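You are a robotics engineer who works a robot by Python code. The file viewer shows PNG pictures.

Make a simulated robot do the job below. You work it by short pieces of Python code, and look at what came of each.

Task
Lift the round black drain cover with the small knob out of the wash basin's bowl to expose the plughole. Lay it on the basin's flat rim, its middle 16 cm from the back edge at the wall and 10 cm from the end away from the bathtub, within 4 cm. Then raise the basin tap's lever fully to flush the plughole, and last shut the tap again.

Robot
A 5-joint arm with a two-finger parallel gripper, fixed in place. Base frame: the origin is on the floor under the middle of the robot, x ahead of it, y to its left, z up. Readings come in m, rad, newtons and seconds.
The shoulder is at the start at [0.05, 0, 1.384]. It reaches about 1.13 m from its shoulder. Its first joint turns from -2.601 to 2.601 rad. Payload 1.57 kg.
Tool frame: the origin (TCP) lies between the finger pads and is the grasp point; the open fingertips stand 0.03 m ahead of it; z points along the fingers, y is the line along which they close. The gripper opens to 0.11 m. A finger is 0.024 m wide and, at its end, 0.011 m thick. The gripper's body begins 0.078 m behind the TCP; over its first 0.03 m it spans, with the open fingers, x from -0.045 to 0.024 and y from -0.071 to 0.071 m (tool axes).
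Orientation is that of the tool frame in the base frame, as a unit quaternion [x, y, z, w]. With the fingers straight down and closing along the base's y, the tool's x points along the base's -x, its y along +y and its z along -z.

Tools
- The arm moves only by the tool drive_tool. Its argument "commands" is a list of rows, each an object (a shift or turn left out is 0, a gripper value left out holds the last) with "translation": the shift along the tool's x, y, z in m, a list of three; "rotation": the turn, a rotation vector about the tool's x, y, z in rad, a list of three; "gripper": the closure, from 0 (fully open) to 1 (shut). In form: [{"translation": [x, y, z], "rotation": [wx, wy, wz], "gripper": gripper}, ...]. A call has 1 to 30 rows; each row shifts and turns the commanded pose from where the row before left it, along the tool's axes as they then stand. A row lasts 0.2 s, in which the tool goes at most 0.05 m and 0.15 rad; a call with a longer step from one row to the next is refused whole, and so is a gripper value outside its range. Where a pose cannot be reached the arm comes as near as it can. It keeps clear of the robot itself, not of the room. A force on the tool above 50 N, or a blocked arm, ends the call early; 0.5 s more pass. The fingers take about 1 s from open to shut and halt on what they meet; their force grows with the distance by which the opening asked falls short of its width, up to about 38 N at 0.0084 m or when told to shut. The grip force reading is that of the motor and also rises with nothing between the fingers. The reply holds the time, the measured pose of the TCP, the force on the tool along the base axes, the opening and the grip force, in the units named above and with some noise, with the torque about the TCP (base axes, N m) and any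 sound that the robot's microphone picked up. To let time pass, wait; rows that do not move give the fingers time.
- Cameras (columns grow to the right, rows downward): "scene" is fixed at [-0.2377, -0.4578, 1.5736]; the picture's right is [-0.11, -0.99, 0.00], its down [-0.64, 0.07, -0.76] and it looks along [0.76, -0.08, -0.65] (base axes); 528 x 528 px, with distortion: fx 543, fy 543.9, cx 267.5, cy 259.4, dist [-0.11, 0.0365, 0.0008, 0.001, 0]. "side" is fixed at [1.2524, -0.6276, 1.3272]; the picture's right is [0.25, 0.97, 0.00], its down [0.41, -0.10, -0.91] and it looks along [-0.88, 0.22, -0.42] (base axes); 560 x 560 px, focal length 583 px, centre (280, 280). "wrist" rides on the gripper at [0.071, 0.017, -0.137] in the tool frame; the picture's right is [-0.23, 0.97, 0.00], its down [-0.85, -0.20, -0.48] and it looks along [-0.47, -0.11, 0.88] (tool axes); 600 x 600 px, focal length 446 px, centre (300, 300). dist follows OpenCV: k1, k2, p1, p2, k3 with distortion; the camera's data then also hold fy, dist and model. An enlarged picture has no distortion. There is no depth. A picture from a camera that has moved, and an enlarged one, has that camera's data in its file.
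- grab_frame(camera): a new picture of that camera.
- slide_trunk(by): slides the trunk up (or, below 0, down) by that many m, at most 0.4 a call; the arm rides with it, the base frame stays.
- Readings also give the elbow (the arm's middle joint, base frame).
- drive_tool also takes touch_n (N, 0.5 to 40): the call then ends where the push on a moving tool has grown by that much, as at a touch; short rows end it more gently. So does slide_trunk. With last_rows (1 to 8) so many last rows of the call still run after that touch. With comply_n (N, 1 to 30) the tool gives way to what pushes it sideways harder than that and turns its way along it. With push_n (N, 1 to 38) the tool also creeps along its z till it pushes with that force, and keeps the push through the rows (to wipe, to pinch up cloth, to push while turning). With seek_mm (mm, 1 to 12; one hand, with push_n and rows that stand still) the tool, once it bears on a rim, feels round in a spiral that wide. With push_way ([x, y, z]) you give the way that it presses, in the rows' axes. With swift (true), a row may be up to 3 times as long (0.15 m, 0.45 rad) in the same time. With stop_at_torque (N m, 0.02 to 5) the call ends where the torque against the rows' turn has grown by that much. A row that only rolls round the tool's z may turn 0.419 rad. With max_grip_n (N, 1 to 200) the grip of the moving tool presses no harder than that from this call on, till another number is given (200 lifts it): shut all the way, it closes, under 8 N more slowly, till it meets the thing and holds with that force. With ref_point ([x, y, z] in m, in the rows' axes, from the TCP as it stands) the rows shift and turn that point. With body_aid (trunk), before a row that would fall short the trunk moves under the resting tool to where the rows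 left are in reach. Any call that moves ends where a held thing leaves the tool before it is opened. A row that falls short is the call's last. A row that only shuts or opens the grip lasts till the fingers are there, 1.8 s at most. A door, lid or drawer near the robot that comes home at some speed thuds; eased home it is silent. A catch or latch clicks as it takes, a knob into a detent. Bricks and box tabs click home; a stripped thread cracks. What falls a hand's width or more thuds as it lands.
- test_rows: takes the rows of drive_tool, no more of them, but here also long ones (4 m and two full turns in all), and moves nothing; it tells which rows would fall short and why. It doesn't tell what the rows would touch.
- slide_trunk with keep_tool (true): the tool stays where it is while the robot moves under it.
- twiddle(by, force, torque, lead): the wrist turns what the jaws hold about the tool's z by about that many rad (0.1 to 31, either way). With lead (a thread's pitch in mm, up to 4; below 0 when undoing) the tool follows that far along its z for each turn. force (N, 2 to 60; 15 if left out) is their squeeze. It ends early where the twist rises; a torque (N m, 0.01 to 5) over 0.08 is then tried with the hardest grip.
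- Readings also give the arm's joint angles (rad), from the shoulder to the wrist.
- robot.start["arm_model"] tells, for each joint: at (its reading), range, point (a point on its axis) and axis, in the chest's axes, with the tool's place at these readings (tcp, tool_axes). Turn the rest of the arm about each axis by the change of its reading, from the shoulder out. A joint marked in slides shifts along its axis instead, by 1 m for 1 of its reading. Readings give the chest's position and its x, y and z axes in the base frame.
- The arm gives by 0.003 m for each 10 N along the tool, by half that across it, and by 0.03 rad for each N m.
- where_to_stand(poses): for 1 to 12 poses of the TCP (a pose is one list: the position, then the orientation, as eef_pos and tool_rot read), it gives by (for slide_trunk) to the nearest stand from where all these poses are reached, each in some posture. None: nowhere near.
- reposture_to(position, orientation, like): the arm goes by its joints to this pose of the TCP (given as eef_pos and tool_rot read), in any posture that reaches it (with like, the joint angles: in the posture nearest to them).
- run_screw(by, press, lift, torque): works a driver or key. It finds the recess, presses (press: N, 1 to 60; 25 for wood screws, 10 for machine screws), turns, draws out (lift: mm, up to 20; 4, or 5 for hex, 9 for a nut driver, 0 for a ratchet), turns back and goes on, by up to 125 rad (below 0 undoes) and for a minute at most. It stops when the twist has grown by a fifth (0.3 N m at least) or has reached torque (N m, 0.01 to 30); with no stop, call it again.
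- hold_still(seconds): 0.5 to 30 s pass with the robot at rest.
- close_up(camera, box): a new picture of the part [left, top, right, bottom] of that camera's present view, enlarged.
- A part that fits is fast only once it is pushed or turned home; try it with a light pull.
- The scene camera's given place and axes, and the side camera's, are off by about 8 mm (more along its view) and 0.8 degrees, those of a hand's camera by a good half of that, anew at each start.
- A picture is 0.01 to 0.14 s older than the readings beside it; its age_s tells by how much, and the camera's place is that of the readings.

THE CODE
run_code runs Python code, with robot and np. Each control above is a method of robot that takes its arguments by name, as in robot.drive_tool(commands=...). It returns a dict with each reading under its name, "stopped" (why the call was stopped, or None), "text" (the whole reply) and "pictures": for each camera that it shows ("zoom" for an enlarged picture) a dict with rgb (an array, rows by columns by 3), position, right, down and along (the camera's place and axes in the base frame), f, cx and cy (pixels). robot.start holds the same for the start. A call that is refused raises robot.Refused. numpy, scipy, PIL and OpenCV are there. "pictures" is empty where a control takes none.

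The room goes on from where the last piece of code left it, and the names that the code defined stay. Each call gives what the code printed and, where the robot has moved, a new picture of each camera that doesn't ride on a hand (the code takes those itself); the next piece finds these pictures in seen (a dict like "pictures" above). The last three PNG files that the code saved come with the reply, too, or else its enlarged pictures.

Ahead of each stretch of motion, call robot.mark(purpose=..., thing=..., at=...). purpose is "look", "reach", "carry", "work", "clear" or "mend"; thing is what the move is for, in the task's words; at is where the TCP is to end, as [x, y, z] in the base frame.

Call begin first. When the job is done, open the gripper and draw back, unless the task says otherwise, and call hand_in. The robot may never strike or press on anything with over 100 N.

Request:
begin()

```text
The code runs in /workdir/runs/start0.
time_s: 0.0
eef_pos: [0.7699, -0.2709, 1.146]
tool_rot: [0.0, 1.0, 0.0, 0.0]
ft_force: [-0.3, 0.1, -0.3]
torque: [0.0, 0.02, 0.03]
opening: 0.11
grip_force: 0.1
joint angles: [0.36, 0.0, 0.0, 0.25, 0.0, -1.571, -0.36]
elbow: [0.6761, -0.2387, 1.3843]
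trunk travel left (down, up): [-0.879, 0.091]
chest position: [0.0002, 0.0003, 1.3833]
chest axes: [[1.0, -0.0002, 0.0001], [0.0002, 1.0, 0.0], [-0.0001, 0.0, 1.0]]
at 0 s; pictures: scene, side
```

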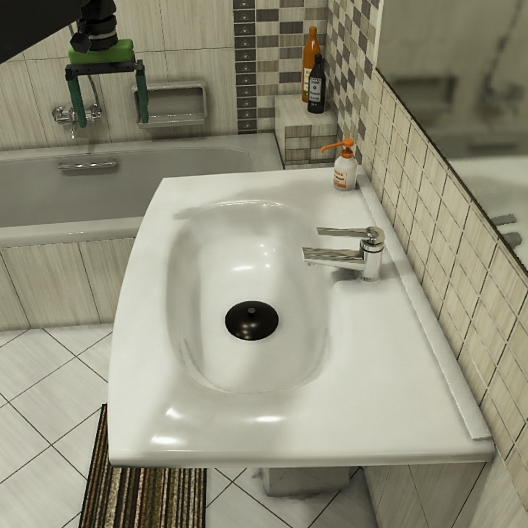

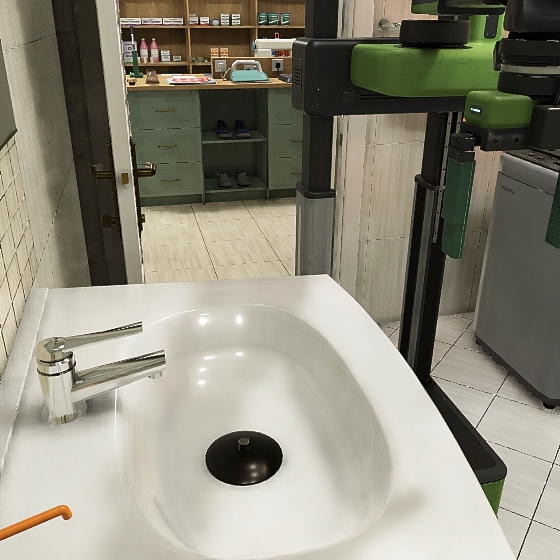

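```python
import json
s=robot.start
for k,v in s.items():
    if k!='pictures': print(k, v)
for k,p in s['pictures'].items():
    print(k,{a:b for a,b in p.items() if a!='rgb'})
w=robot.grab_frame(camera='wrist')
p=w['pictures']['wrist']; print({a:b for a,b in p.items() if a!='rgb'})
from PIL import Image
Image.fromarray(p['rgb']).save('w0.png')
```

```text
stopped None
text time_s: 0.0
eef_pos: [0.7699, -0.2709, 1.146]
tool_rot: [0.0, 1.0, 0.0, 0.0]
ft_force: [-0.3, 0.1, -0.3]
torque: [0.0, 0.02, 0.03]
opening: 0.11
grip_force: 0.1
joint angles: [0.36, 0.0, 0.0, 0.25, 0.0, -1.571, -0.36]
elbow: [0.6761, -0.2387, 1.3843]
trunk travel left (down, up): [-0.879, 0.091]
chest position: [0.0002, 0.0003, 1.3833]
chest axes: [[1.0, -0.0002, 0.0001], [0.0002, 1.0, 0.0], [-0.0001, 0.0, 1.0]]
time_s 0.0
eef_pos [0.7699, -0.2709, 1.146]
tool_rot [0.0, 1.0, 0.0, 0.0]
ft_force [-0.3, 0.1, -0.3]
torque [0.0, 0.02, 0.03]
opening 0.11
grip_force 0.1
joint angles [0.36, 0.0, 0.0, 0.25, 0.0, -1.571, -0.36]
elbow [0.6761, -0.2387, 1.3843]
trunk travel left (down, up) [-0.879, 0.091]
chest position [0.0002, 0.0003, 1.3833]
chest axes [[1.0, -0.0002, 0.0001], [0.0002, 1.0, 0.0], [-0.0001, 0.0, 1.0]]
arm_model {'at': [0.35989, 0.0, 0.0, 0.24941, 0.0, -1.5708, -0.35971], 'range': [[-2.56563, 2.56563], [0.0, 0.0], [0.0, 0.0], [0.0, 0.38397], [-2.86234, 2.86234], [-2.00713, 2.00713], [-3.00197, 3.00197]], 'point': [[0.0501, 0.0, -0.1099], [0.0501, 0.0, 0.0001], [0.4245, -0.1408, 0.0001], [0.6767, -0.2357, 0.0001], [0.6767, -0.2357, 0.0001], [0.7703, -0.2709, 0.0001], [0.7703, -0.2709, -0.0649]], 'axis': [[-0.0001, 0.0, -1.0], [0.0, 0.0, 0.0], [0.0, 0.0, 0.0], [0.936, -0.3521, -0.0001], [0.936, -0.3521, -0.0001], [-0.3521, -0.936, 0.0001], [-0.0001, 0.0, -1.0]], 'slides': [False, False, False, True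, False, False, False], 'tcp': [0.7703, -0.2709, -0.2379], 'tool_axes': [[-1.0, 0.0002, 0.0001], [0.0001, 1.0, 0.0], [-0.0001, 0.0, -1.0]]}
scene {'position': array([-0.2377, -0.4578,  1.5736]), 'right': array([-0.1108, -0.9938,  0.    ]), 'down': array([-0.6438,  0.0718, -0.7618]), 'along': array([ 0.7572, -0.0844, -0.6478]), 'f': 543.0, 'cx': 267.5, 'cy': 259.4, 'fy': 543.9, 'dist': array([-0.11  ,  0.0365,  0.0008,  0.001 ,  0.    ]), 'model': 'radial', 'age_s': 0.108}
wrist {'position': array([ 0.6987, -0.253 ,  1.2827]), 'right': array([ 2.266e-01,  9.740e-01, -5.000e-04]), 'down': array([ 0.8547, -0.1987,  0.4795]), 'along': array([ 0.467 , -0.1091, -0.8776]), 'f': 445.9, 'cx': 300.0, 'cy': 300.0, 'age_s': 0.125}
side {'position': array([ 1.2524, -0.6276,  1.3272]), 'right': array([0.2472, 0.969 , 0.    ]), 'down': array([ 0.4066, -0.1037, -0.9077]), 'along': array([-0.8795,  0.2244, -0.4196]), 'f': 583.4, 'cx': 280.0, 'cy': 280.0, 'age_s': 0.132}
{'position': array([ 0.6987, -0.253 ,  1.2827]), 'right': array([ 2.266e-01,  9.740e-01, -5.000e-04]), 'down': array([ 0.8547, -0.1987,  0.4795]), 'along': array([ 0.467 , -0.1091, -0.8776]), 'f': 445.9, 'cx': 300.0, 'cy': 300.0, 'age_s': 0.125}
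at 0 s; pictures: w0.png
```

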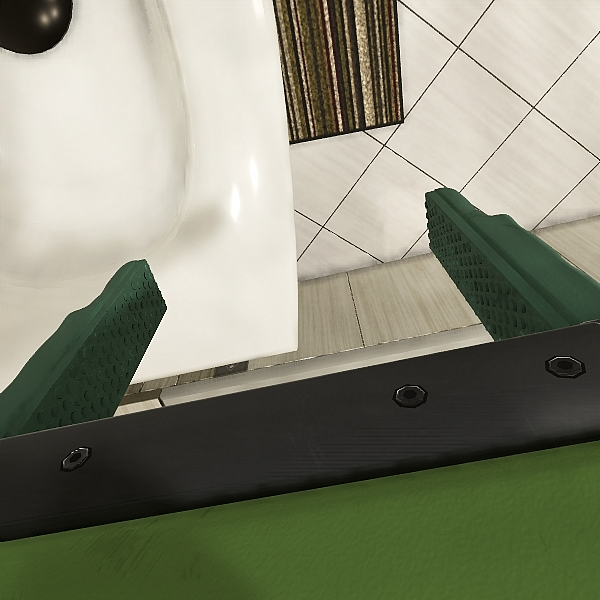

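```python
import cv2
def zoom(cam,box,name=None):
    r=robot.close_up(camera=cam,box=box)
    p=r['pictures']['zoom']
    if name: Image.fromarray(p['rgb']).save(name)
    return p
def info(p): print({a:b for a,b in p.items() if a!='rgb'}, p['rgb'].shape)
z1=zoom('scene',[208,276,296,364],'z1.png'); info(z1)
z2=zoom('side',[197,411,291,505],'z2.png'); info(z2)
z3=zoom('wrist',[0,0,100,100],'z3.png'); info(z3)
```

```text
{'position': array([-0.2377, -0.4578,  1.5736]), 'right': array([-0.1108, -0.9938,  0.    ]), 'down': array([-0.6438,  0.0718, -0.7618]), 'along': array([ 0.7572, -0.0844, -0.6478]), 'f': 3242.9, 'cx': 357.0, 'cy': -98.9, 'age_s': 0.108} (528, 528, 3)
{'position': array([ 1.2524, -0.6276,  1.3272]), 'right': array([0.2472, 0.969 , 0.    ]), 'down': array([ 0.4066, -0.1037, -0.9077]), 'along': array([-0.8795,  0.2244, -0.4196]), 'f': 3475.6, 'cx': 494.5, 'cy': -780.4, 'age_s': 0.132} (560, 560, 3)
{'position': array([ 0.6987, -0.253 ,  1.2827]), 'right': array([ 2.266e-01,  9.740e-01, -5.000e-04]), 'down': array([ 0.8547, -0.1987,  0.4795]), 'along': array([ 0.467 , -0.1091, -0.8776]), 'f': 2675.3, 'cx': 1800.0, 'cy': 1800.0, 'age_s': 0.125} (600, 600, 3)
at 0 s; pictures: z1.png, z2.png, z3.png
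```

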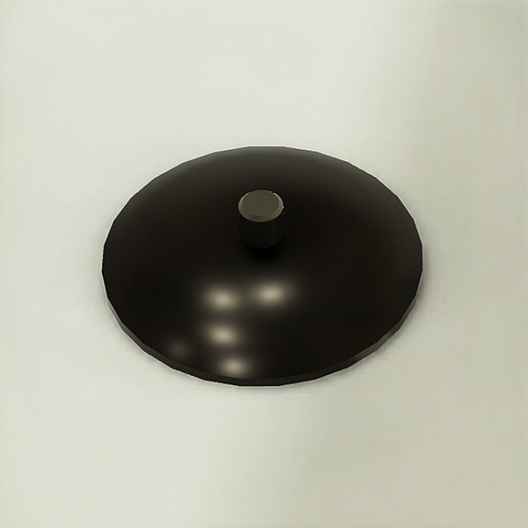

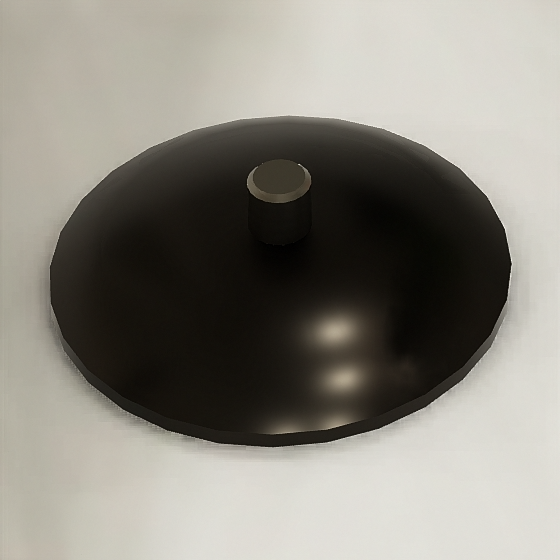

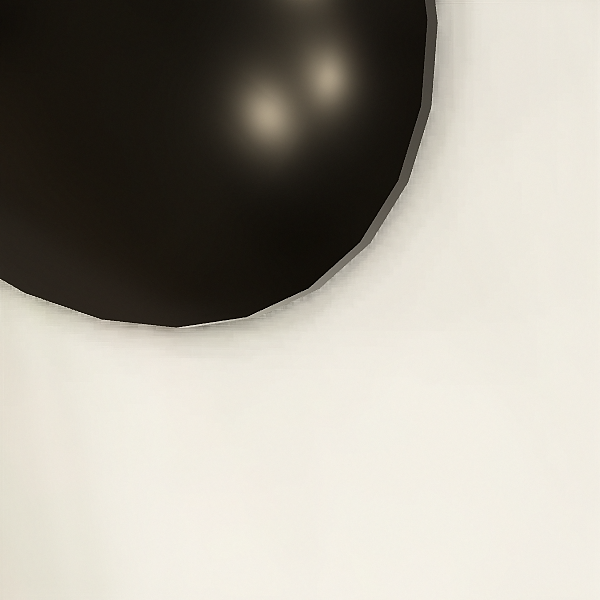

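```python
def ray(p,u,v):
    if 'dist' in p:
        K=np.array([[p['f'],0,p['cx']],[0,p.get('fy',p['f']),p['cy']],[0,0,1]])
        x,y=cv2.undistortPoints(np.array([[[u,v]]],float),K,np.array(p['dist'])).ravel()
    else:
        x=(u-p['cx'])/p['f']; y=(v-p['cy'])/p['f']
    d=p['along']+x*p['right']+y*p['down']
    return np.array(p['position'],float), d/np.linalg.norm(d)
def tri(*rays):
    A=np.zeros((3,3));b=np.zeros(3)
    for o,d in rays:
        M=np.eye(3)-np.outer(d,d);A+=M;b+=M@o
    X=np.linalg.solve(A,b)
    return X,[float(np.linalg.norm(np.cross(X-o,d))) for o,d in rays]
def proj(p,X):
    X=np.array(X,float)-p['position']
    x=X@p['right']/(X@p['along']);y=X@p['down']/(X@p['along'])
    if 'dist' in p:
        k1,k2,p1,p2,k3=p['dist'];r2=x*x+y*y;c=1+k1*r2+k2*r2*r2+k3*r2**3
        x,y=x*c+2*p1*x*y+p2*(r2+2*x*x),y*c+p1*(r2+2*y*y)+2*p2*x*y
    return np.array([p['f']*x+p['cx'],p.get('fy',p['f'])*y+p['cy']])
def onz(r,z):
    o,d=r;return o+d*(z-o[2])/d[2]
np.set_printoptions(precision=4,suppress=True)
K,e=tri(ray(z1,261,204),ray(z2,279,177));print(K,e)
print('knob dia',45/z1['f']*((K-z1['position'])@z1['along']),64/z2['f']*((K-z2['position'])@z2['along']))
print('dia',320/z1['f']*((K-z1['position'])@z1['along']+0.015),461/z2['f']*((K-z2['position'])@z2['along']+.01))
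t1=zoom('scene',[295,205,395,305],'t1.png')
t2=zoom('side',[25,300,175,450],'t2.png')
```

```text
[ 0.5707 -0.5115  0.7441] [0.0020594231462666484, 0.002059423146266485]
knob dia 0.016012687449285544 0.01602585774711616
dia 0.11534815628927599 0.11676264627280754
at 0 s; pictures: t1.png, t2.png
```

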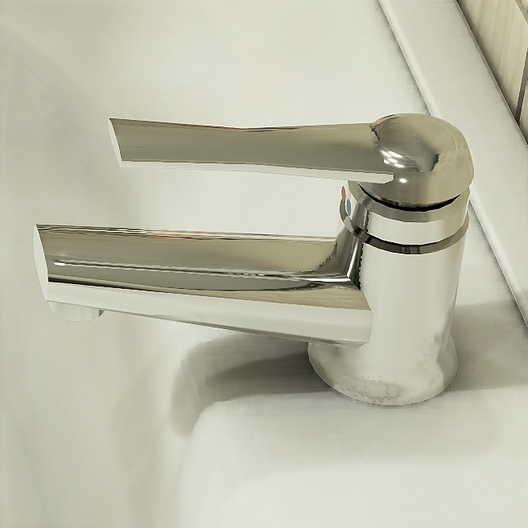

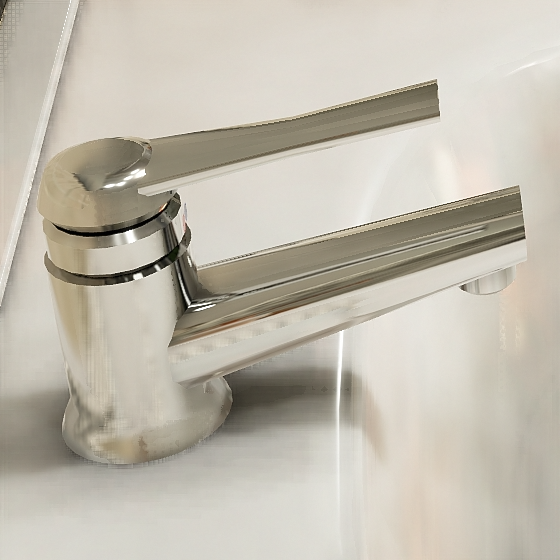

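```python
c1=zoom('scene',[430,400,518,488],'c1.png')
c2=zoom('side',[0,260,94,354],'c2.png')
c3=zoom('scene',[80,410,168,498])
c4=zoom('side',[285,240,379,334])
Image.fromarray(np.hstack([cv2.resize(c3['rgb'],(560,560)),c4['rgb']])).save('c34.png')
```

```text
at 0 s; pictures: c1.png, c2.png, c34.png
```

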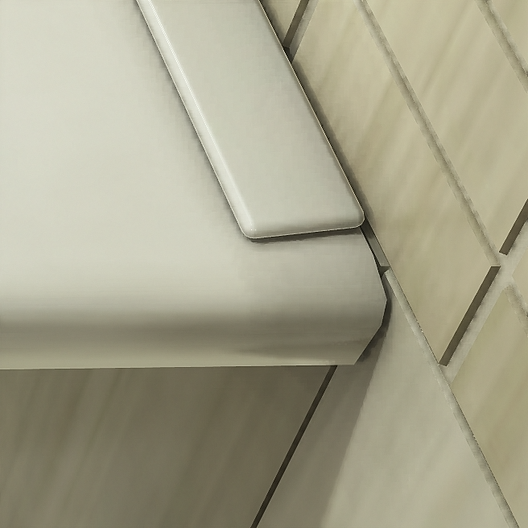

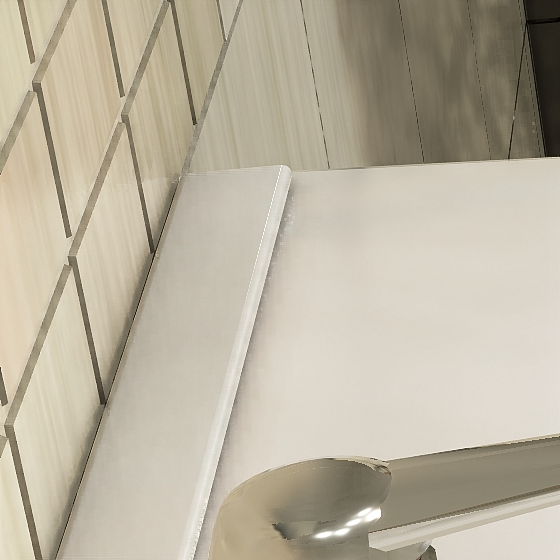

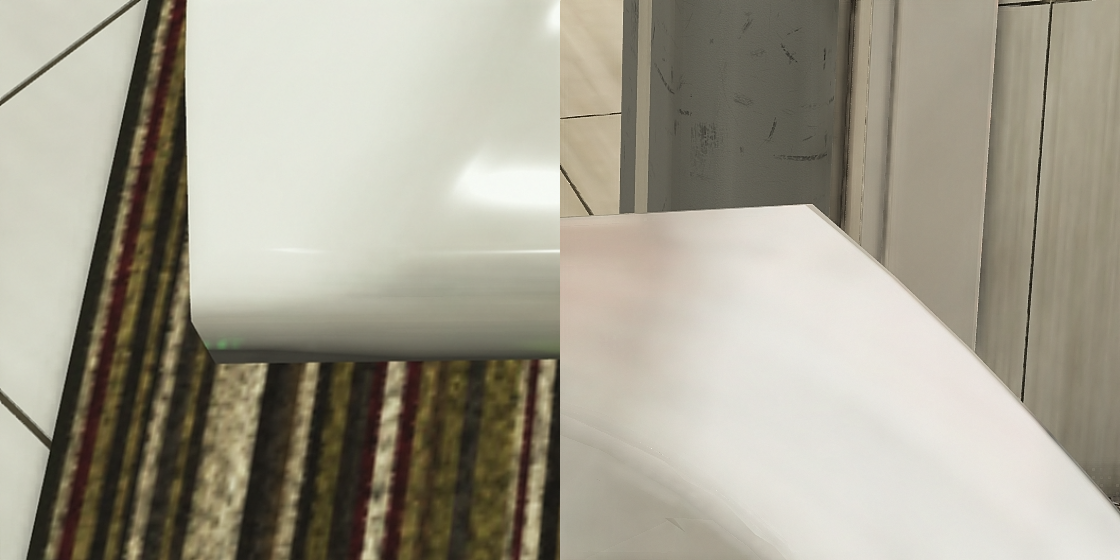

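```python
S=s['pictures']['scene'];D=s['pictures']['side'];W0=s['pictures']['wrist']
print('ledge front corner',tri(ray(c1,250,230),ray(c2,287,167)))
print('ledge back corner',tri(ray(c1,361,220),ray(c2,185,175)))
print('front corner',tri(ray(c3,191*528/560,255*528/560),ray(c4,250,205)))
print('lever tip top -x side',tri(ray(t1,121,163),ray(t2,437,80)))
print('lever tip top +x side',tri(ray(t1,109,118),ray(t2,440,117)))
print('spout tip -x', tri(ray(t1,48,282),ray(t2,519,186)))
print('spout tip +x', tri(ray(t1,35,225),ray(t2,526,237)))
print('cap top',tri(ray(t1,420,138),ray(t2,97,160)))
print('foot',tri(ray(t1,383,360),ray(t2,147,415)))
print('aerator',tri(ray(t1,76,308),ray(t2,487,280)))
for z in (0.84,0.85,0.86):
    print(z)
    for n,r in dict(nearback=ray(c1,385,300),nearfront=ray(c3,181,303),farfront=ray(S,163,178),farback=ray(S,362,166),farfront_w=ray(W0,298,351),w2=ray(W0,130,383),ledge=ray(c1,250,236),ledgeb=ray(c1,363,224)).items(): print('  ',n,onz(r,z))
Image.fromarray(S['rgb']).resize((1056,1056),Image.LANCZOS).save('S.png')
Image.fromarray(D['rgb']).resize((1120,1120),Image.LANCZOS).save('D.png')
```

```text
ledge front corner (array([ 0.1618, -0.8124,  0.8439]), [0.003326249605192813, 0.003326249605192888])
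ledge back corner (array([ 0.1611, -0.8431,  0.8444]), [0.003131601002976382, 0.003131601002976147])
front corner (array([ 0.2131, -0.2641,  0.8322]), [0.001743893268750521, 0.001743893268750462])
lever tip top -x side (array([ 0.5465, -0.6385,  0.9516]), [0.001574944910742728, 0.0015749449107425172])
lever tip top +x side (array([ 0.5733, -0.6388,  0.9515]), [0.0018242972380113148, 0.001824297238011458])
spout tip -x (array([ 0.5429, -0.6137,  0.9016]), [0.001723521907057893, 0.0017235219070579704])
spout tip +x (array([ 0.577 , -0.6141,  0.9008]), [0.0020488626187946265, 0.0020488626187948156])
cap top (array([ 0.5595, -0.7527,  0.9432]), [0.000964177775264143, 0.0009641777752644074])
foot (array([ 0.5587, -0.7521,  0.8355]), [0.000701217926614531, 0.0007012179266145624])
aerator (array([ 0.5594, -0.6286,  0.8734]), [0.0014956550088024451, 0.0014956550088020882])
0.84
   nearback [ 0.1411 -0.8452  0.84  ]
   nearfront [ 0.1899 -0.2702  0.84  ]
   farfront [ 0.9678 -0.3236  0.84  ]
   farback [ 0.9693 -0.8428  0.84  ]
   farfront_w [ 1.002  -0.3263  0.84  ]
   w2 [ 1.0018 -0.5436  0.84  ]
   ledge [ 0.1629 -0.8173  0.84  ]
   ledgeb [ 0.163 -0.849  0.84 ]
0.85
   nearback [ 0.1359 -0.8399  0.85  ]
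   nearfront [ 0.184  -0.2727  0.85  ]
   farfront [ 0.9514 -0.3255  0.85  ]
   farback [ 0.9528 -0.8375  0.85  ]
   farfront_w [ 0.9952 -0.3246  0.85  ]
   w2 [ 0.995  -0.5371  0.85  ]
   ledge [ 0.1575 -0.8124  0.85  ]
   ledgeb [ 0.1575 -0.8437  0.85  ]
0.86
   nearback [ 0.1307 -0.8347  0.86  ]
   nearfront [ 0.1782 -0.2753  0.86  ]
   farfront [ 0.9349 -0.3273  0.86  ]
   farback [ 0.9363 -0.8323  0.86  ]
   farfront_w [ 0.9883 -0.323   0.86  ]
   w2 [ 0.9882 -0.5305  0.86  ]
   ledge [ 0.152  -0.8075  0.86  ]
   ledgeb [ 0.1521 -0.8384  0.86  ]
at 0 s; pictures: S.png, D.png
```

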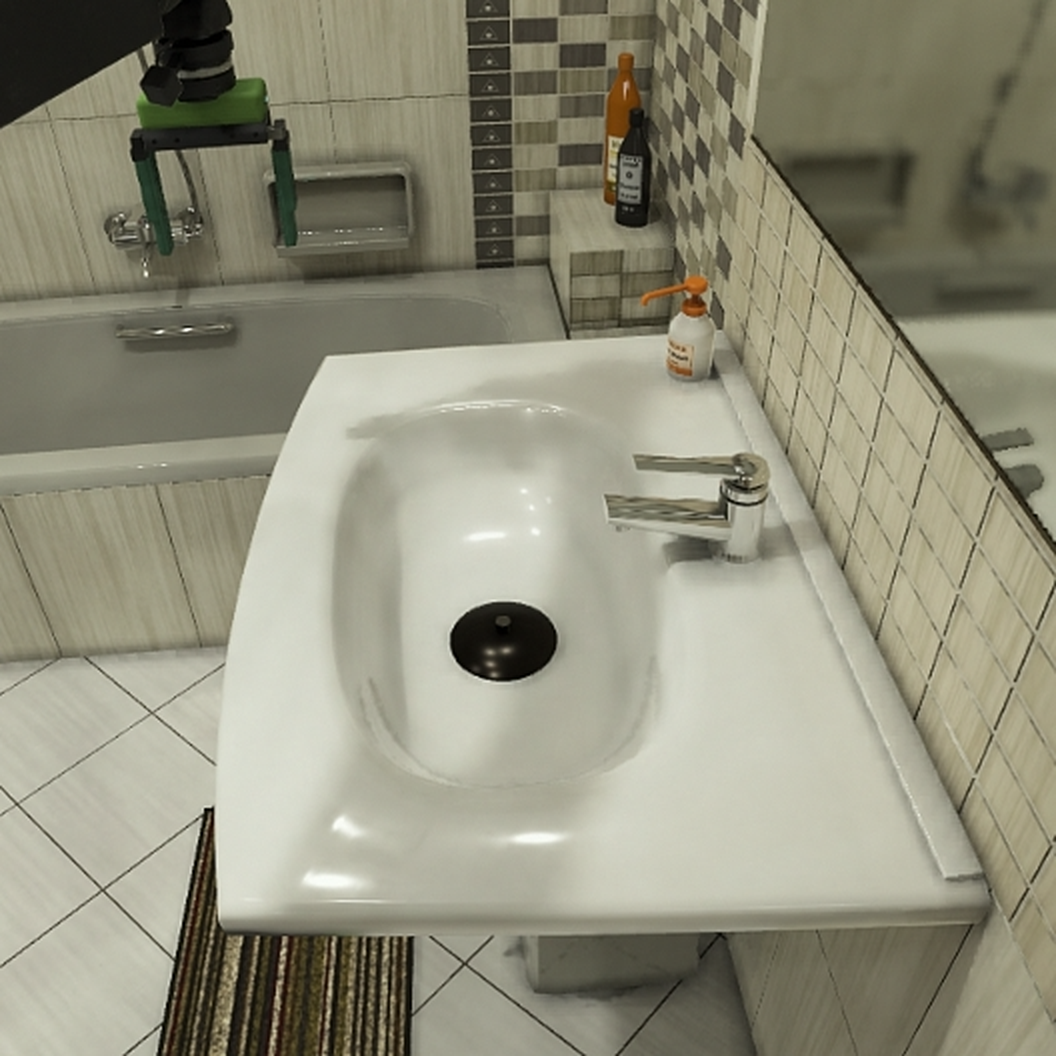

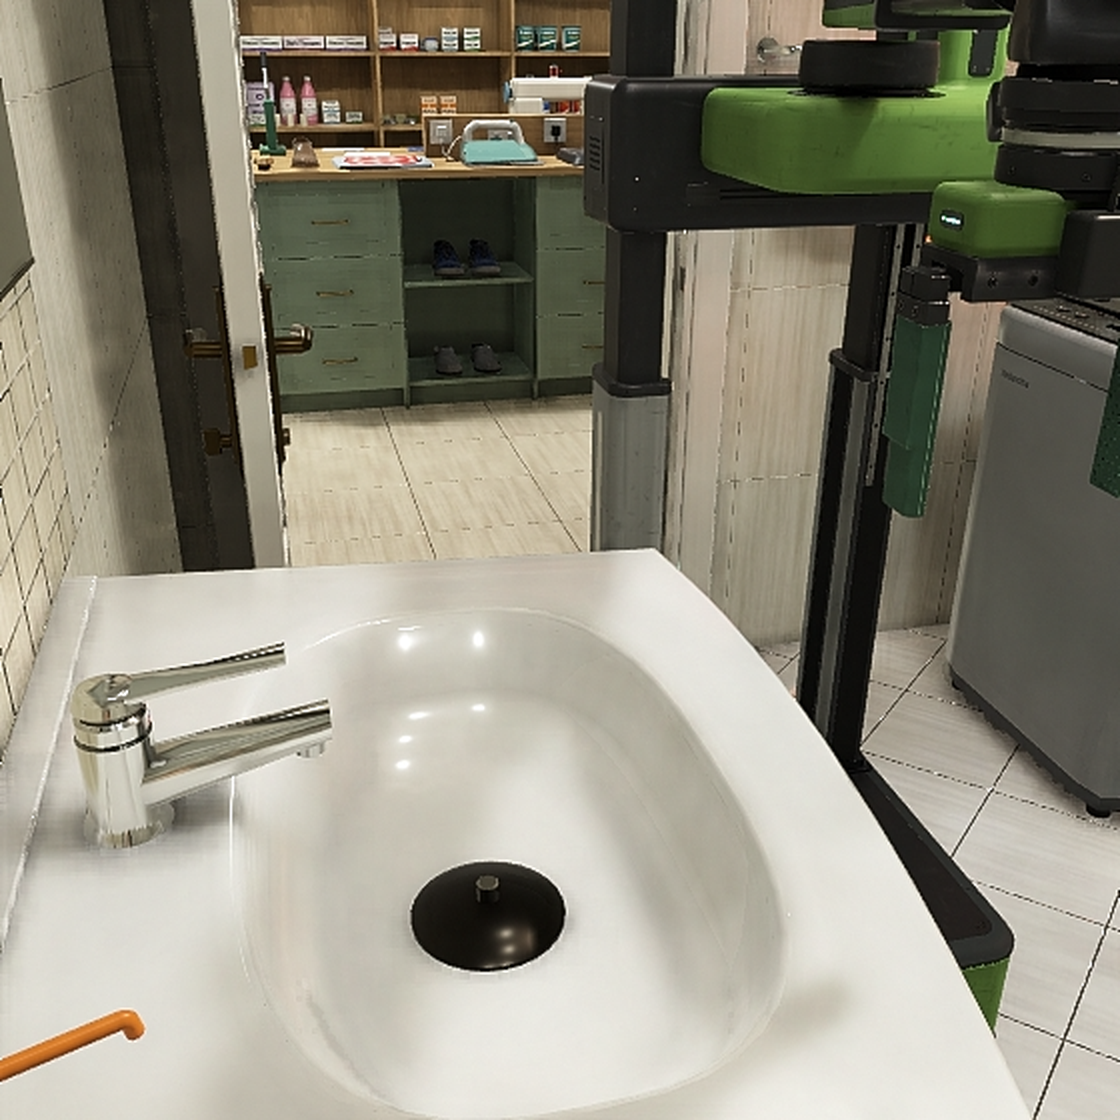

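```python
from scipy.spatial.transform import Rotation as R, Slerp
def rows_from(poses,p0,R0,grips=None):
    rows=[];p=np.array(p0,float);Rc=R0
    for i,(q,Rq) in enumerate(poses):
        r={'translation':[float(a) for a in Rc.inv().apply(np.array(q)-p)],'rotation':[float(a) for a in (Rc.inv()*Rq).as_rotvec()]}
        if grips is not None and grips[i] is not None: r['gripper']=float(grips[i])
        rows.append(r);p=np.array(q,float);Rc=Rq
    return rows
R0=R.from_quat(s['tool_rot']);p0=np.array(s['eef_pos'])
RG=R.from_matrix(np.array([[0,1,0],[1,0,0],[0,0,-1]]).T)
print(RG.as_quat())
for z in (1.146,1.12,1.09,1.05,0.86):
    r=robot.test_rows(commands=rows_from([([0.57,-0.51,z],RG)],p0,R0));print(z,r['text'])
q=list(RG.as_quat())
for P in ([0.57,-0.51,0.86],[0.57,-0.51,0.76],[0.25,-0.69,0.89],[0.56,-0.65,0.97]):
    print(P,robot.where_to_stand(poses=[P+q])['text'])
f1=zoom('scene',[56,40,160,144],'f1.png')
f2=zoom('side',[420,130,560,270],'f2.png')
```

```text
[0.7071 0.7071 0.     0.    ]
1.146 every row is in reach
1.12 would fall short: row 1 (row 1: the arm can't take that pose from this posture; short by 0.285 m and 1.431 rad; no clear posture reaches the last pose from here; with body_aid the robot looks for a place from which the rows are in reach)
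1.09 would fall short: row 1 (row 1: the arm can't take that pose from this posture; short by 0.307 m and 1.518 rad; no clear posture reaches the last pose from here; with body_aid the robot looks for a place from which the rows are in reach)
1.05 would fall short: row 1 (row 1: the arm can't take that pose from this posture; short by 0.322 m and 1.553 rad; no clear posture reaches the last pose from here; with body_aid the robot looks for a place from which the rows are in reach)
0.86 would fall short: row 1 (row 1: the arm can't take that pose from this posture; short by 0.422 m and 1.571 rad; no clear posture reaches the last pose from here; with body_aid the robot looks for a place from which the rows are in reach)
[0.57, -0.51, 0.86] by: None
[0.57, -0.51, 0.76] by: None
[0.25, -0.69, 0.89] by: None
[0.56, -0.65, 0.97] by: None
at 0 s; pictures: scene, side, f1.png, f2.png
```

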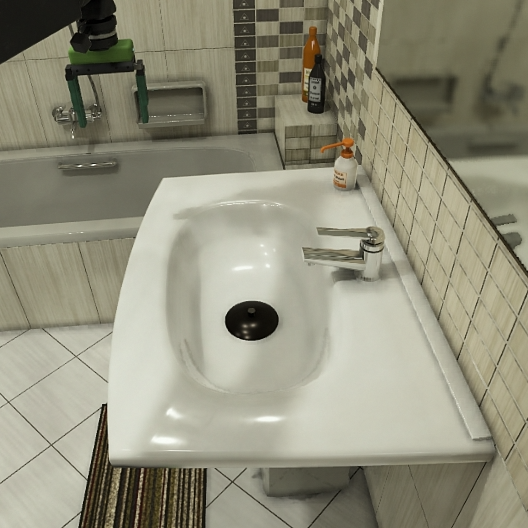

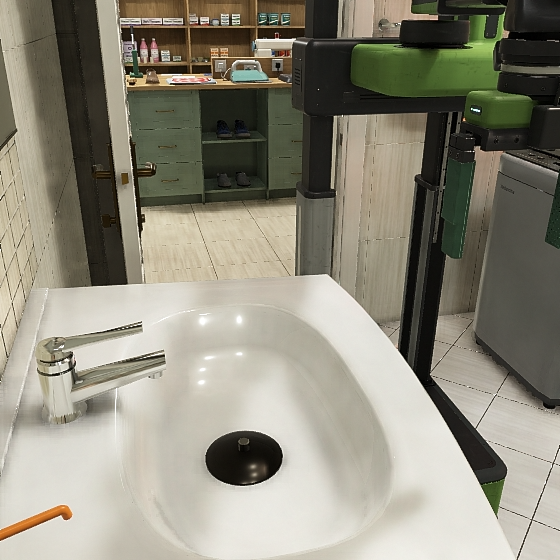

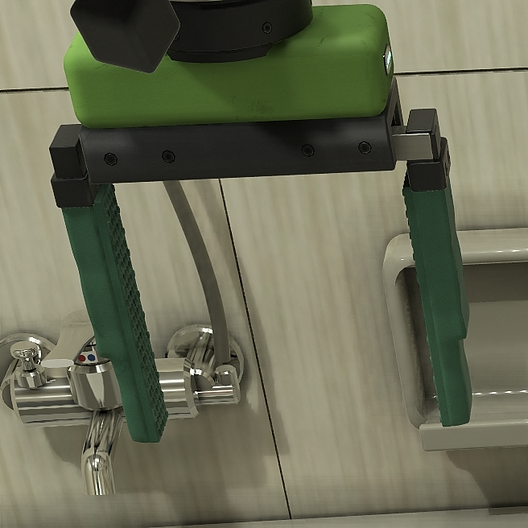

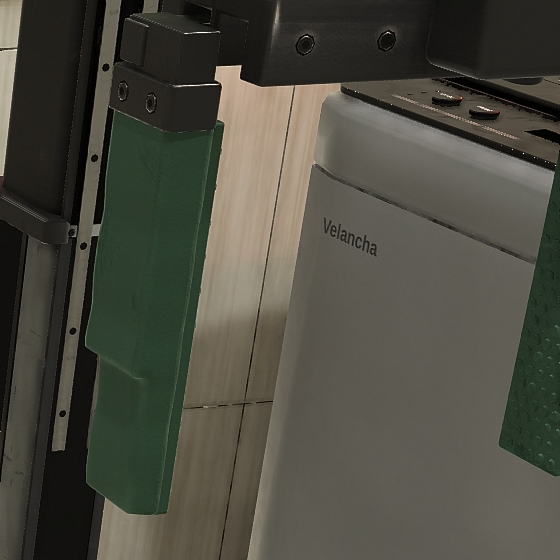

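```python
for dz in (0.002,0.005,0.01,0.015,0.02,0.025,0.03,0.05,-0.002,-0.005,-0.01,-0.015,-0.02,-0.025,-0.03,-0.05):
    r=robot.test_rows(commands=[{'translation':[0,0,-dz]}]);print(dz,r['text'])
print(robot.test_rows(commands=[{'translation':[0,0,0.005]}]*20)['text'])
q=[float(a) for a in RG.as_quat()]
for z in (1.2,1.146,1.12,1.1,1.096,1.05,1.046,1.0,0.996,0.946,0.9,0.846,0.8,0.746):
    print(z,robot.where_to_stand(poses=[[0.57,-0.51,z]+q])['text'],robot.where_to_stand(poses=[[0.77,-0.27,z,0,1,0,0]])['text'])
```

```text
0.002 every row is in reach
0.005 would fall short: row 1 (row 1: the arm can't take that pose from this posture; short by 0.005 m and 0.0 rad; no clear posture reaches the last pose from here; with body_aid the robot looks for a place from which the rows are in reach)
0.01 would fall short: row 1 (row 1: the arm can't take that pose from this posture; short by 0.01 m and 0.0 rad; no clear posture reaches the last pose from here; with body_aid the robot looks for a place from which the rows are in reach)
0.015 would fall short: row 1 (row 1: the arm can't take that pose from this posture; short by 0.015 m and 0.0 rad; no clear posture reaches the last pose from here; with body_aid the robot looks for a place from which the rows are in reach)
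0.02 would fall short: row 1 (row 1: the arm can't take that pose from this posture; short by 0.02 m and 0.0 rad; no clear posture reaches the last pose from here; with body_aid the robot looks for a place from which the rows are in reach)
0.025 would fall short: row 1 (row 1: the arm can't take that pose from this posture; short by 0.025 m and 0.0 rad; no clear posture reaches the last pose from here; with body_aid the robot looks for a place from which the rows are in reach)
0.03 would fall short: row 1 (row 1: the arm can't take that pose from this posture; short by 0.03 m and 0.0 rad; no clear posture reaches the last pose from here; with body_aid the robot looks for a place from which the rows are in reach)
0.05 would fall short: row 1 (row 1: the arm can't take that pose from this posture; short by 0.051 m and 0.0 rad; the last pose is in reach with the trunk moved by 0.05 m; with body_aid the robot looks for a place from which the rows are in reach)
-0.002 every row is in reach
-0.005 would fall short: row 1 (row 1: the arm can't take that pose from this posture; short by 0.005 m and 0.0 rad; no clear posture reaches the last pose from here; with body_aid the robot looks for a place from which the rows are in reach)
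-0.01 would fall short: row 1 (row 1: the arm can't take that pose from this posture; short by 0.01 m and 0.0 rad; no clear posture reaches the last pose from here; with body_aid the robot looks for a place from which the rows are in reach)
-0.015 would fall short: row 1 (row 1: the arm can't take that pose from this posture; short by 0.015 m and 0.0 rad; no clear posture reaches the last pose from here; with body_aid the robot looks for a place from which the rows are in reach)
-0.02 would fall short: row 1 (row 1: the arm can't take that pose from this posture; short by 0.02 m and 0.0 rad; no clear posture reaches the last pose from here; with body_aid the robot looks for a place from which the rows are in reach)
-0.025 would fall short: row 1 (row 1: the arm can't take that pose from this posture; short by 0.025 m and 0.0 rad; no clear posture reaches the last pose from here; with body_aid the robot looks for a place from which the rows are in reach)
-0.03 would fall short: row 1 (row 1: the arm can't take that pose from this posture; short by 0.03 m and 0.0 rad; no clear posture reaches the last pose from here; with body_aid the robot looks for a place from which the rows are in reach)
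-0.05 would fall short: row 1 (row 1: the arm can't take that pose from this posture; short by 0.049 m and 0.0 rad; the last pose is in reach with the trunk moved by -0.05 m; with body_aid the robot looks for a place from which the rows are in reach)
would fall short: row 1, 2, 3, 4, 5, 6, 7, 8, 9, 10, 11, 12, 13, 14, 15, 16, 17, 18, 19, 20 (row 1: the arm can't take that pose from this posture; short by 0.005 m and 0.0 rad; the last pose is in reach with the trunk moved by -0.1 m; with body_aid the robot looks for a place from which the rows are in reach)
1.2 by: None by: None
1.146 by: 0.0 by: 0.0
1.12 by: None by: None
1.1 by: None by: None
1.096 by: None by: None
1.05 by: None by: None
1.046 by: -0.1 by: -0.1
1.0 by: None by: None
0.996 by: None by: None
0.946 by: -0.2 by: -0.2
0.9 by: None by: None
0.846 by: -0.3 by: -0.3
0.8 by: None by: None
0.746 by: -0.4 by: -0.4
at 0 s; pictures: scene, side
```

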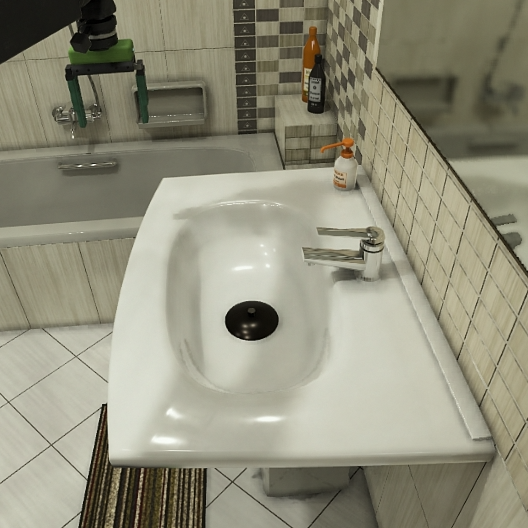

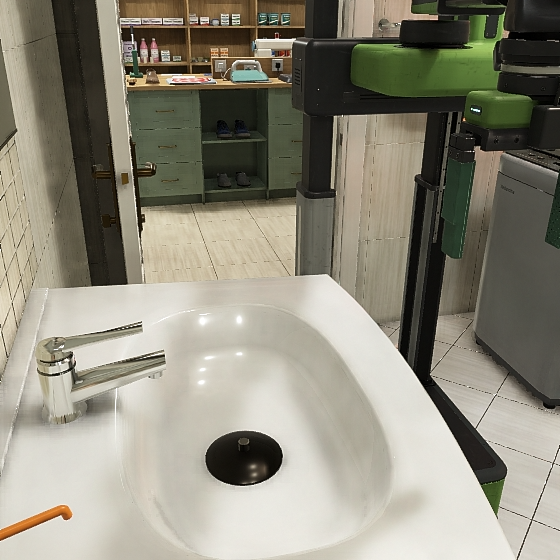

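```python
for nm,p in (('f1',f1),('f2',f2),('w',W0)):
    for sy in (1,-1):
        for sx in (-1,1):
            print(nm,sy,sx,'inner',proj(p,p0+[sx*0.012,sy*0.055,-0.03]),'outer',proj(p,p0+[sx*0.012,sy*0.066,-0.03]))
g1=zoom('wrist',[90,240,190,340],'g1.png');g2=zoom('wrist',[400,170,500,270],'g2.png')
for nm,p,sy in (('g1',g1,-1),('g2',g2,1)):
    for sx in (-1,1):
        print(nm,sy,sx,'inner',proj(p,p0+[sx*0.012,sy*0.055,-0.03]),'outer',proj(p,p0+[sx*0.012,sy*0.066,-0.03]))
```

```text
f1 1 -1 inner [163.7655 391.4128] outer [135.4324 392.7778]
f1 1 1 inner [172.4936 365.2017] outer [144.6599 366.5198]
f1 -1 -1 inner [444.3124 377.8967] outer [472.0916 376.5584]
f1 -1 1 inner [448.142 352.148] outer [475.4409 350.8553]
f2 1 -1 inner [488.3541 402.7892] outer [524.3932 399.2718]
f2 1 1 inner [548.833  434.0756] outer [585.8958 430.3046]
f2 -1 -1 inner [111.412  439.5791] outer [ 71.9795 443.4277]
f2 -1 1 inner [160.5537 473.5822] outer [119.8686 477.7218]
w 1 -1 inner [430.2664 203.6622] outer [459.5127 197.1995]
w 1 1 inner [435.5946 260.1297] outer [463.0544 254.4463]
w -1 -1 inner [159.0282 263.5987] outer [133.86   269.1602]
w -1 1 inner [179.7683 313.078 ] outer [155.9238 318.0131]
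g1 -1 -1 inner [414.2009 141.6001] outer [263.1974 174.9679]
g1 -1 1 inner [538.637 438.465] outer [395.5752 468.0745]
g2 1 -1 inner [181.5689 201.9947] outer [357.0406 163.2201]
g2 1 1 inner [213.5371 540.7869] outer [378.2901 506.6879]
at 0 s; pictures: g1.png, g2.png
```

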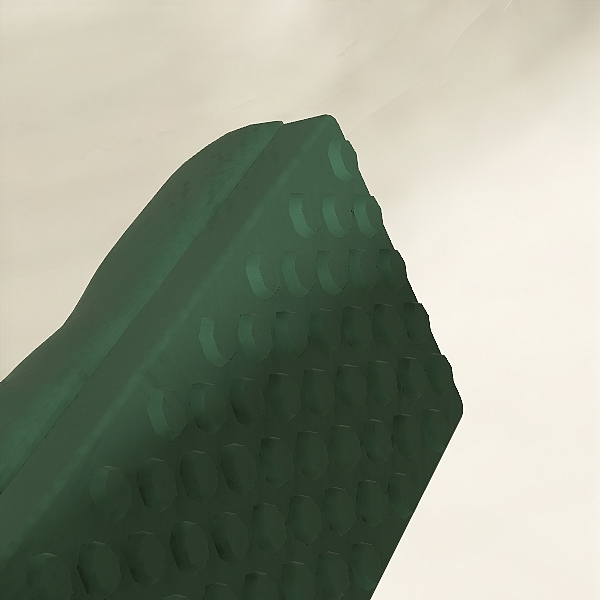

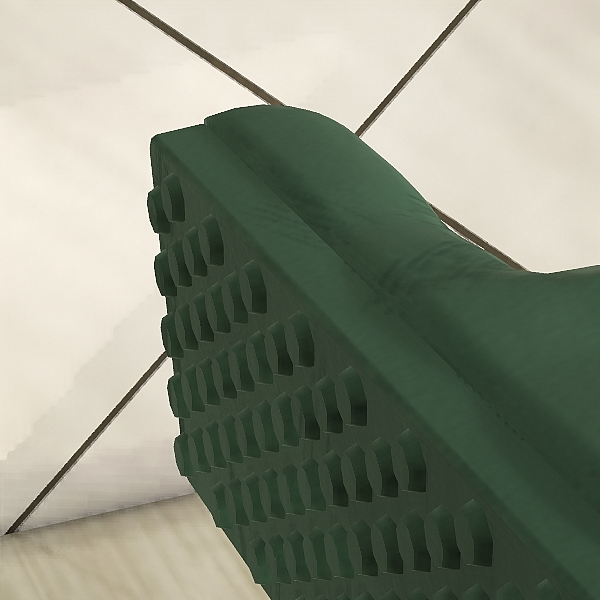

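```python
from scipy.optimize import least_squares
OBS=[] # (cam, pic, toolpose, uv, target, sigma_px_at_zoom)
def add(cam,pic,uv,tgt,pose=None,sig=None):
    if sig is None: sig=0.6
    base={'scene':543,'side':583.4,'wrist':445.9}[cam]
    OBS.append((cam,{k:v for k,v in pic.items() if k!='rgb'},pose,np.array(uv,float),tgt,sig*pic['f']/base))
P0=(p0,R0)
# finger corner targets: ('f', tool sx, tool sy, opening)
add('scene',f1,(159,442),('f',1,1,0.11),P0);add('scene',f1,(445,426),('f',1,-1,0.11),P0)
add('side',f2,(167,514),('f',-1,-1,0.11),P0)
add('wrist',g1,(331,113),('f',1,-1,0.11),P0);add('wrist',g1,(464,413),('f',-1,-1,0.11),P0)
add('wrist',g2,(150,135),('f',1,1,0.11),P0);add('wrist',g2,(186,476),('f',-1,1,0.11),P0,1.2)
add('scene',z1,(261,204),'knob');add('side',z2,(279,177),'knob')
add('scene',c1,(250,230),'l1',sig=1.5);add('side',c2,(287,167),'l1',sig=1.5)
add('scene',t1,(121,161),'levA');add('side',t2,(437,80),'levA')
add('scene',t1,(109,118),'levB');add('side',t2,(440,114),'levB')
add('scene',t1,(48,282),'spA',sig=1);add('side',t2,(519,186),'spA',sig=1)
add('scene',t1,(35,225),'spB',sig=1);add('side',t2,(526,237),'spB',sig=1)
add('scene',S,(163,178),'ff',sig=1.5);add('wrist',W0,(298,351),'ff',P0,sig=5)
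def corr(cam,pic,pose,x):
    i={'scene':0,'side':6,'wrist':12}[cam];dt=x[i:i+3];dr=x[i+3:i+6]
    A=np.array([pic['right'],pic['down'],pic['along']]).T
    A2=A@R.from_rotvec(dr).as_matrix()
    q=dict(pic);q['position']=pic['position']+A@dt;q['right'],q['down'],q['along']=A2.T
    return q
def BA(verbose=True):
    global X_,PTS
    names=sorted({o[4] for o in OBS if isinstance(o[4],str)})
    x0=np.zeros(21+3*len(names))
    for j,n in enumerate(names):
        x0[21+3*j:24+3*j]=tri(*[ray(o[1],*o[3]) for o in OBS if o[4]==n])[0]
    sg=np.array(([.005,.005,.008]+[.009]*3)*2+[.003,.003,.005]+[.005]*3+[.0005,.0007,.0007])
    def res(x):
        r=list(x[:21]/sg)
        for cam,pic,pose,uv,t,sig in OBS:
            if isinstance(t,str): j=names.index(t);X=x[21+3*j:24+3*j]
            else: X=pose[0]+pose[1].apply([t[1]*(0.012+x[18]),t[2]*(t[3]/2+0.0005+x[19]),0.03+x[20]])
            r+=list((proj(corr(cam,pic,pose,x),X)-uv)/sig)
        return np.array(r)
    sol=least_squares(res,x0,x_scale=0.01);X_=sol.x
    C=np.linalg.inv(sol.jac.T@sol.jac);sd=np.sqrt(np.diag(C))
    PTS={n:X_[21+3*j:24+3*j] for j,n in enumerate(names)}
    if verbose:
        print('cams',X_[:18].reshape(3,6),X_[18:21]);print('res',np.round(sol.fun[21:],1))
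        for j,n in enumerate(names): print(n,PTS[n],sd[21+3*j:24+3*j])
BA()
def C(cam,pic): return corr(cam,pic,None,X_)
```

```text
cams [[ 0.     -0.0044  0.002   0.0128 -0.0002  0.0048]
 [-0.0022 -0.0045 -0.0043  0.0078 -0.0026 -0.0028]
 [ 0.0034  0.0025  0.0035 -0.0005  0.0004  0.0108]] [-0.0001  0.0004  0.0002]
res [ 0.3 -0.3 -0.1  0.   0.  -0.1 -0.1 -0.5  0.  -0.4  0.1  0.5  0.2  0.9
  0.2  0.   0.1 -0.   0.2 -0.1  0.2  0.1  0.  -0.   0.   0.  -0.3  0.1
 -0.2 -0.   0.1 -0.   0.   0.  -0.3  0.  -0.2 -0.  -0.1  0.  -0.1  0.1]
ff [ 1.0014 -0.3237  0.8467] [0.0123 0.0036 0.0101]
knob [ 0.5779 -0.5142  0.764 ] [0.0034 0.0027 0.0038]
l1 [ 0.1702 -0.8122  0.8595] [0.0056 0.0051 0.0068]
levA [ 0.5549 -0.6408  0.9673] [0.0039 0.0027 0.0031]
levB [ 0.5804 -0.6408  0.9675] [0.0038 0.0027 0.0031]
spA [ 0.5505 -0.6159  0.9178] [0.0041 0.0028 0.0035]
spB [ 0.5848 -0.6161  0.9172] [0.004  0.0028 0.0034]
at 0 s; pictures: none, as the robot has not moved
```

```python
ST={'p':p0.copy(),'R':R0,'open':0.11}
def upd(r,show=True):
    ST['p']=np.array(r['eef_pos']);ST['R']=R.from_quat(r['tool_rot']);ST['open']=r['opening'];ST['r']=r
    if show: print(r['text'])
    return r
def pose(): return (ST['p'].copy(),ST['R'])
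def ease(n):
    t=np.arange(1,n+1)/n
    return t*t*(3-2*t)
def line_rows(p1,R1,n,g0=None,g1=None):
    pa,Ra=pose();sl=Slerp([0,1],R.concatenate([Ra,R1]))
    e=ease(n)
    poses=[(pa+(np.array(p1)-pa)*a,sl(a)) for a in e]
    gr=None if g1 is None else [g0+(g1-g0)*a for a in e]
    return rows_from(poses,pa,Ra,gr)
rows=line_rows([0.578,-0.514,ST['p'][2]],R0,11,0,0.6)
print(robot.test_rows(commands=rows)['text'])
robot.mark(purpose='reach',thing='drain cover',at=[0.578,-0.514,0.783])
r=upd(robot.drive_tool(commands=rows))
W1=robot.grab_frame(camera='wrist')['pictures']['wrist'];P1=pose();o1=ST['open']
Image.fromarray(W1['rgb']).save('w1.png')
def zat(cam,X,size,name=None):
    full=robot.grab_frame(camera=cam)['pictures'][cam]
    u,v=proj(C(cam,full),X);n=full['rgb'].shape[0]
    l=int(np.clip(u-size/2,0,n-size));t=int(np.clip(v-size/2,0,n-size))
    p=zoom(cam,[l,t,l+size,t+size],name);print(name,'pred',proj(C(cam,p),X));return p
k1=zat('wrist',PTS['knob'],100,'k1.png')
```

```text
every row is in reach
time_s: 3.0
eef_pos: [0.578, -0.5138, 1.1458]
tool_rot: [-0.001, 1.0, -0.002, 0.001]
ft_force: [-0.1, 0.8, -1.0]
torque: [0.01, 0.02, -0.03]
opening: 0.0431
grip_force: 0.1
joint angles: [0.771, 0.0, 0.0, 0.216, -0.002, -1.566, -0.773]
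elbow: [0.5065, -0.4457, 1.3822]
joints allow a turn about the tool's z of: [3.665, -2.094]
trunk travel left (down, up): [-0.879, 0.091]
chest position: [0.0002, 0.0003, 1.3833]
chest axes: [[1.0, -0.0002, 0.0001], [0.0002, 1.0, 0.0], [-0.0001, 0.0, 1.0]]
k1.png pred [302.8941 305.7797]
at 3 s; pictures: scene, side, w1.png, k1.png
```

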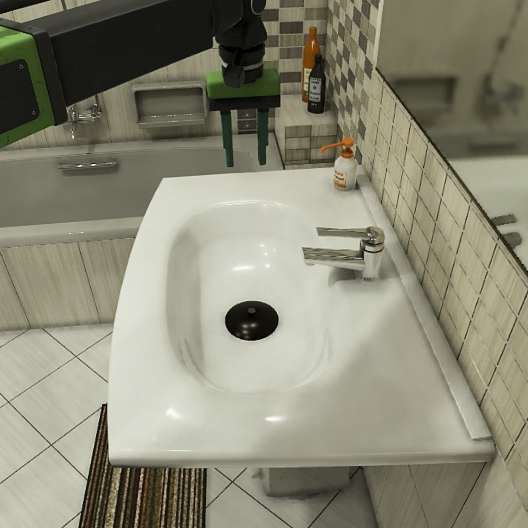

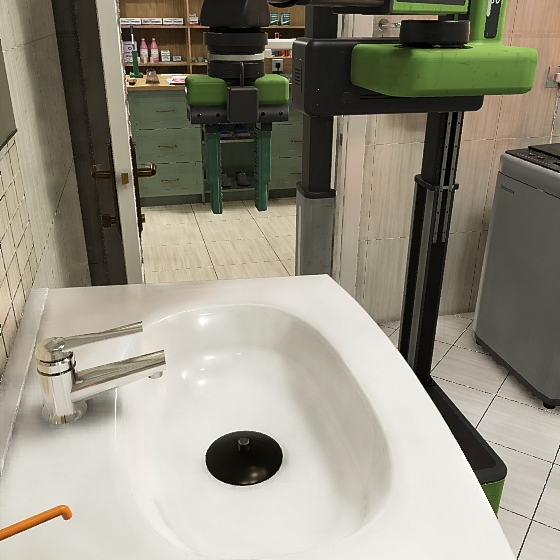

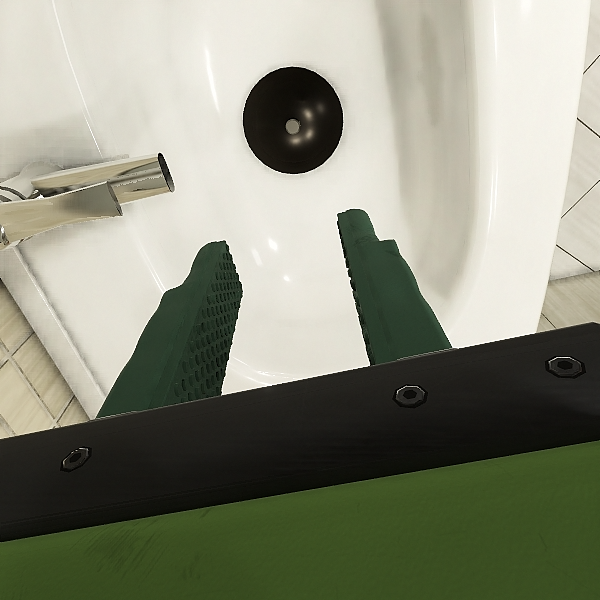

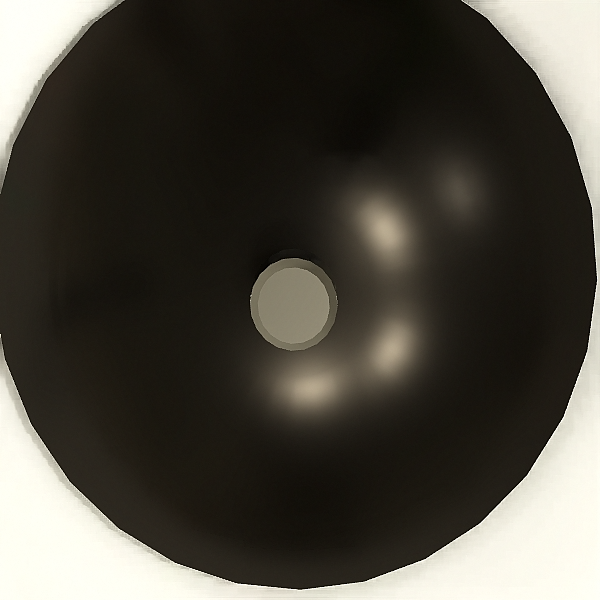

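```python
add('wrist',k1,(293.7,305.5),'knob',P1)
tip=ST['p']+[0,0,-0.03]
a1=zat('scene',tip,88);a2=zat('side',tip,94);a3=zat('wrist',tip,150);a4=zat('wrist',[0.567,-0.635,0.95],120,'a4.png')
def fc(P,o,sx,sy): return P[0]+P[1].apply([sx*(0.012+X_[18]),sy*(o/2+0.0005+X_[19]),0.03+X_[20]])
for cam,p in (('scene',a1),('side',a2),('wrist',a3)):
    for sx in (1,-1):
        for sy in (1,-1): print(cam,sx,sy,proj(C(cam,p),fc(P1,o1,sx,sy)))
for n in ('levA','levB','spA','spB'): print(n,proj(C('wrist',a4),PTS[n]))
def side_by(ps,name):
    h=max(p['rgb'].shape[0] for p in ps)
    im=np.zeros((600,600*len(ps),3),np.uint8)
    for i,p in enumerate(ps):
        a=p['rgb'];im[:a.shape[0],600*i:600*i+a.shape[1]]=a
    Image.fromarray(im).save(name)
side_by([a1,a2],'a12.png');Image.fromarray(a3['rgb']).save('a3.png')
```

```text
None pred [268.8796 270.213 ]
None pred [281.9977 280.2226]
None pred [303.5732 303.6532]
a4.png pred [302.949  300.8664]
scene 1 1 [193.6162 296.7191]
scene 1 -1 [351.9099 286.3314]
scene -1 1 [187.9684 255.0383]
scene -1 -1 [343.1918 245.0232]
side 1 1 [377.0668 256.8904]
side 1 -1 [163.7196 271.7238]
side -1 1 [401.0735 290.5786]
side -1 -1 [181.6395 306.3512]
wrist 1 1 [501.0728 137.9796]
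wrist 1 -1 [ 48.6515 245.1356]
wrist -1 1 [547.7503 360.5552]
wrist -1 -1 [121.2722 455.377 ]
levA [187.5279 259.2024]
levB [264.0502 432.0478]
spA [440.8738 116.0087]
spB [521.0579 326.2156]
at 3 s; pictures: a4.png, a12.png, a3.png
```

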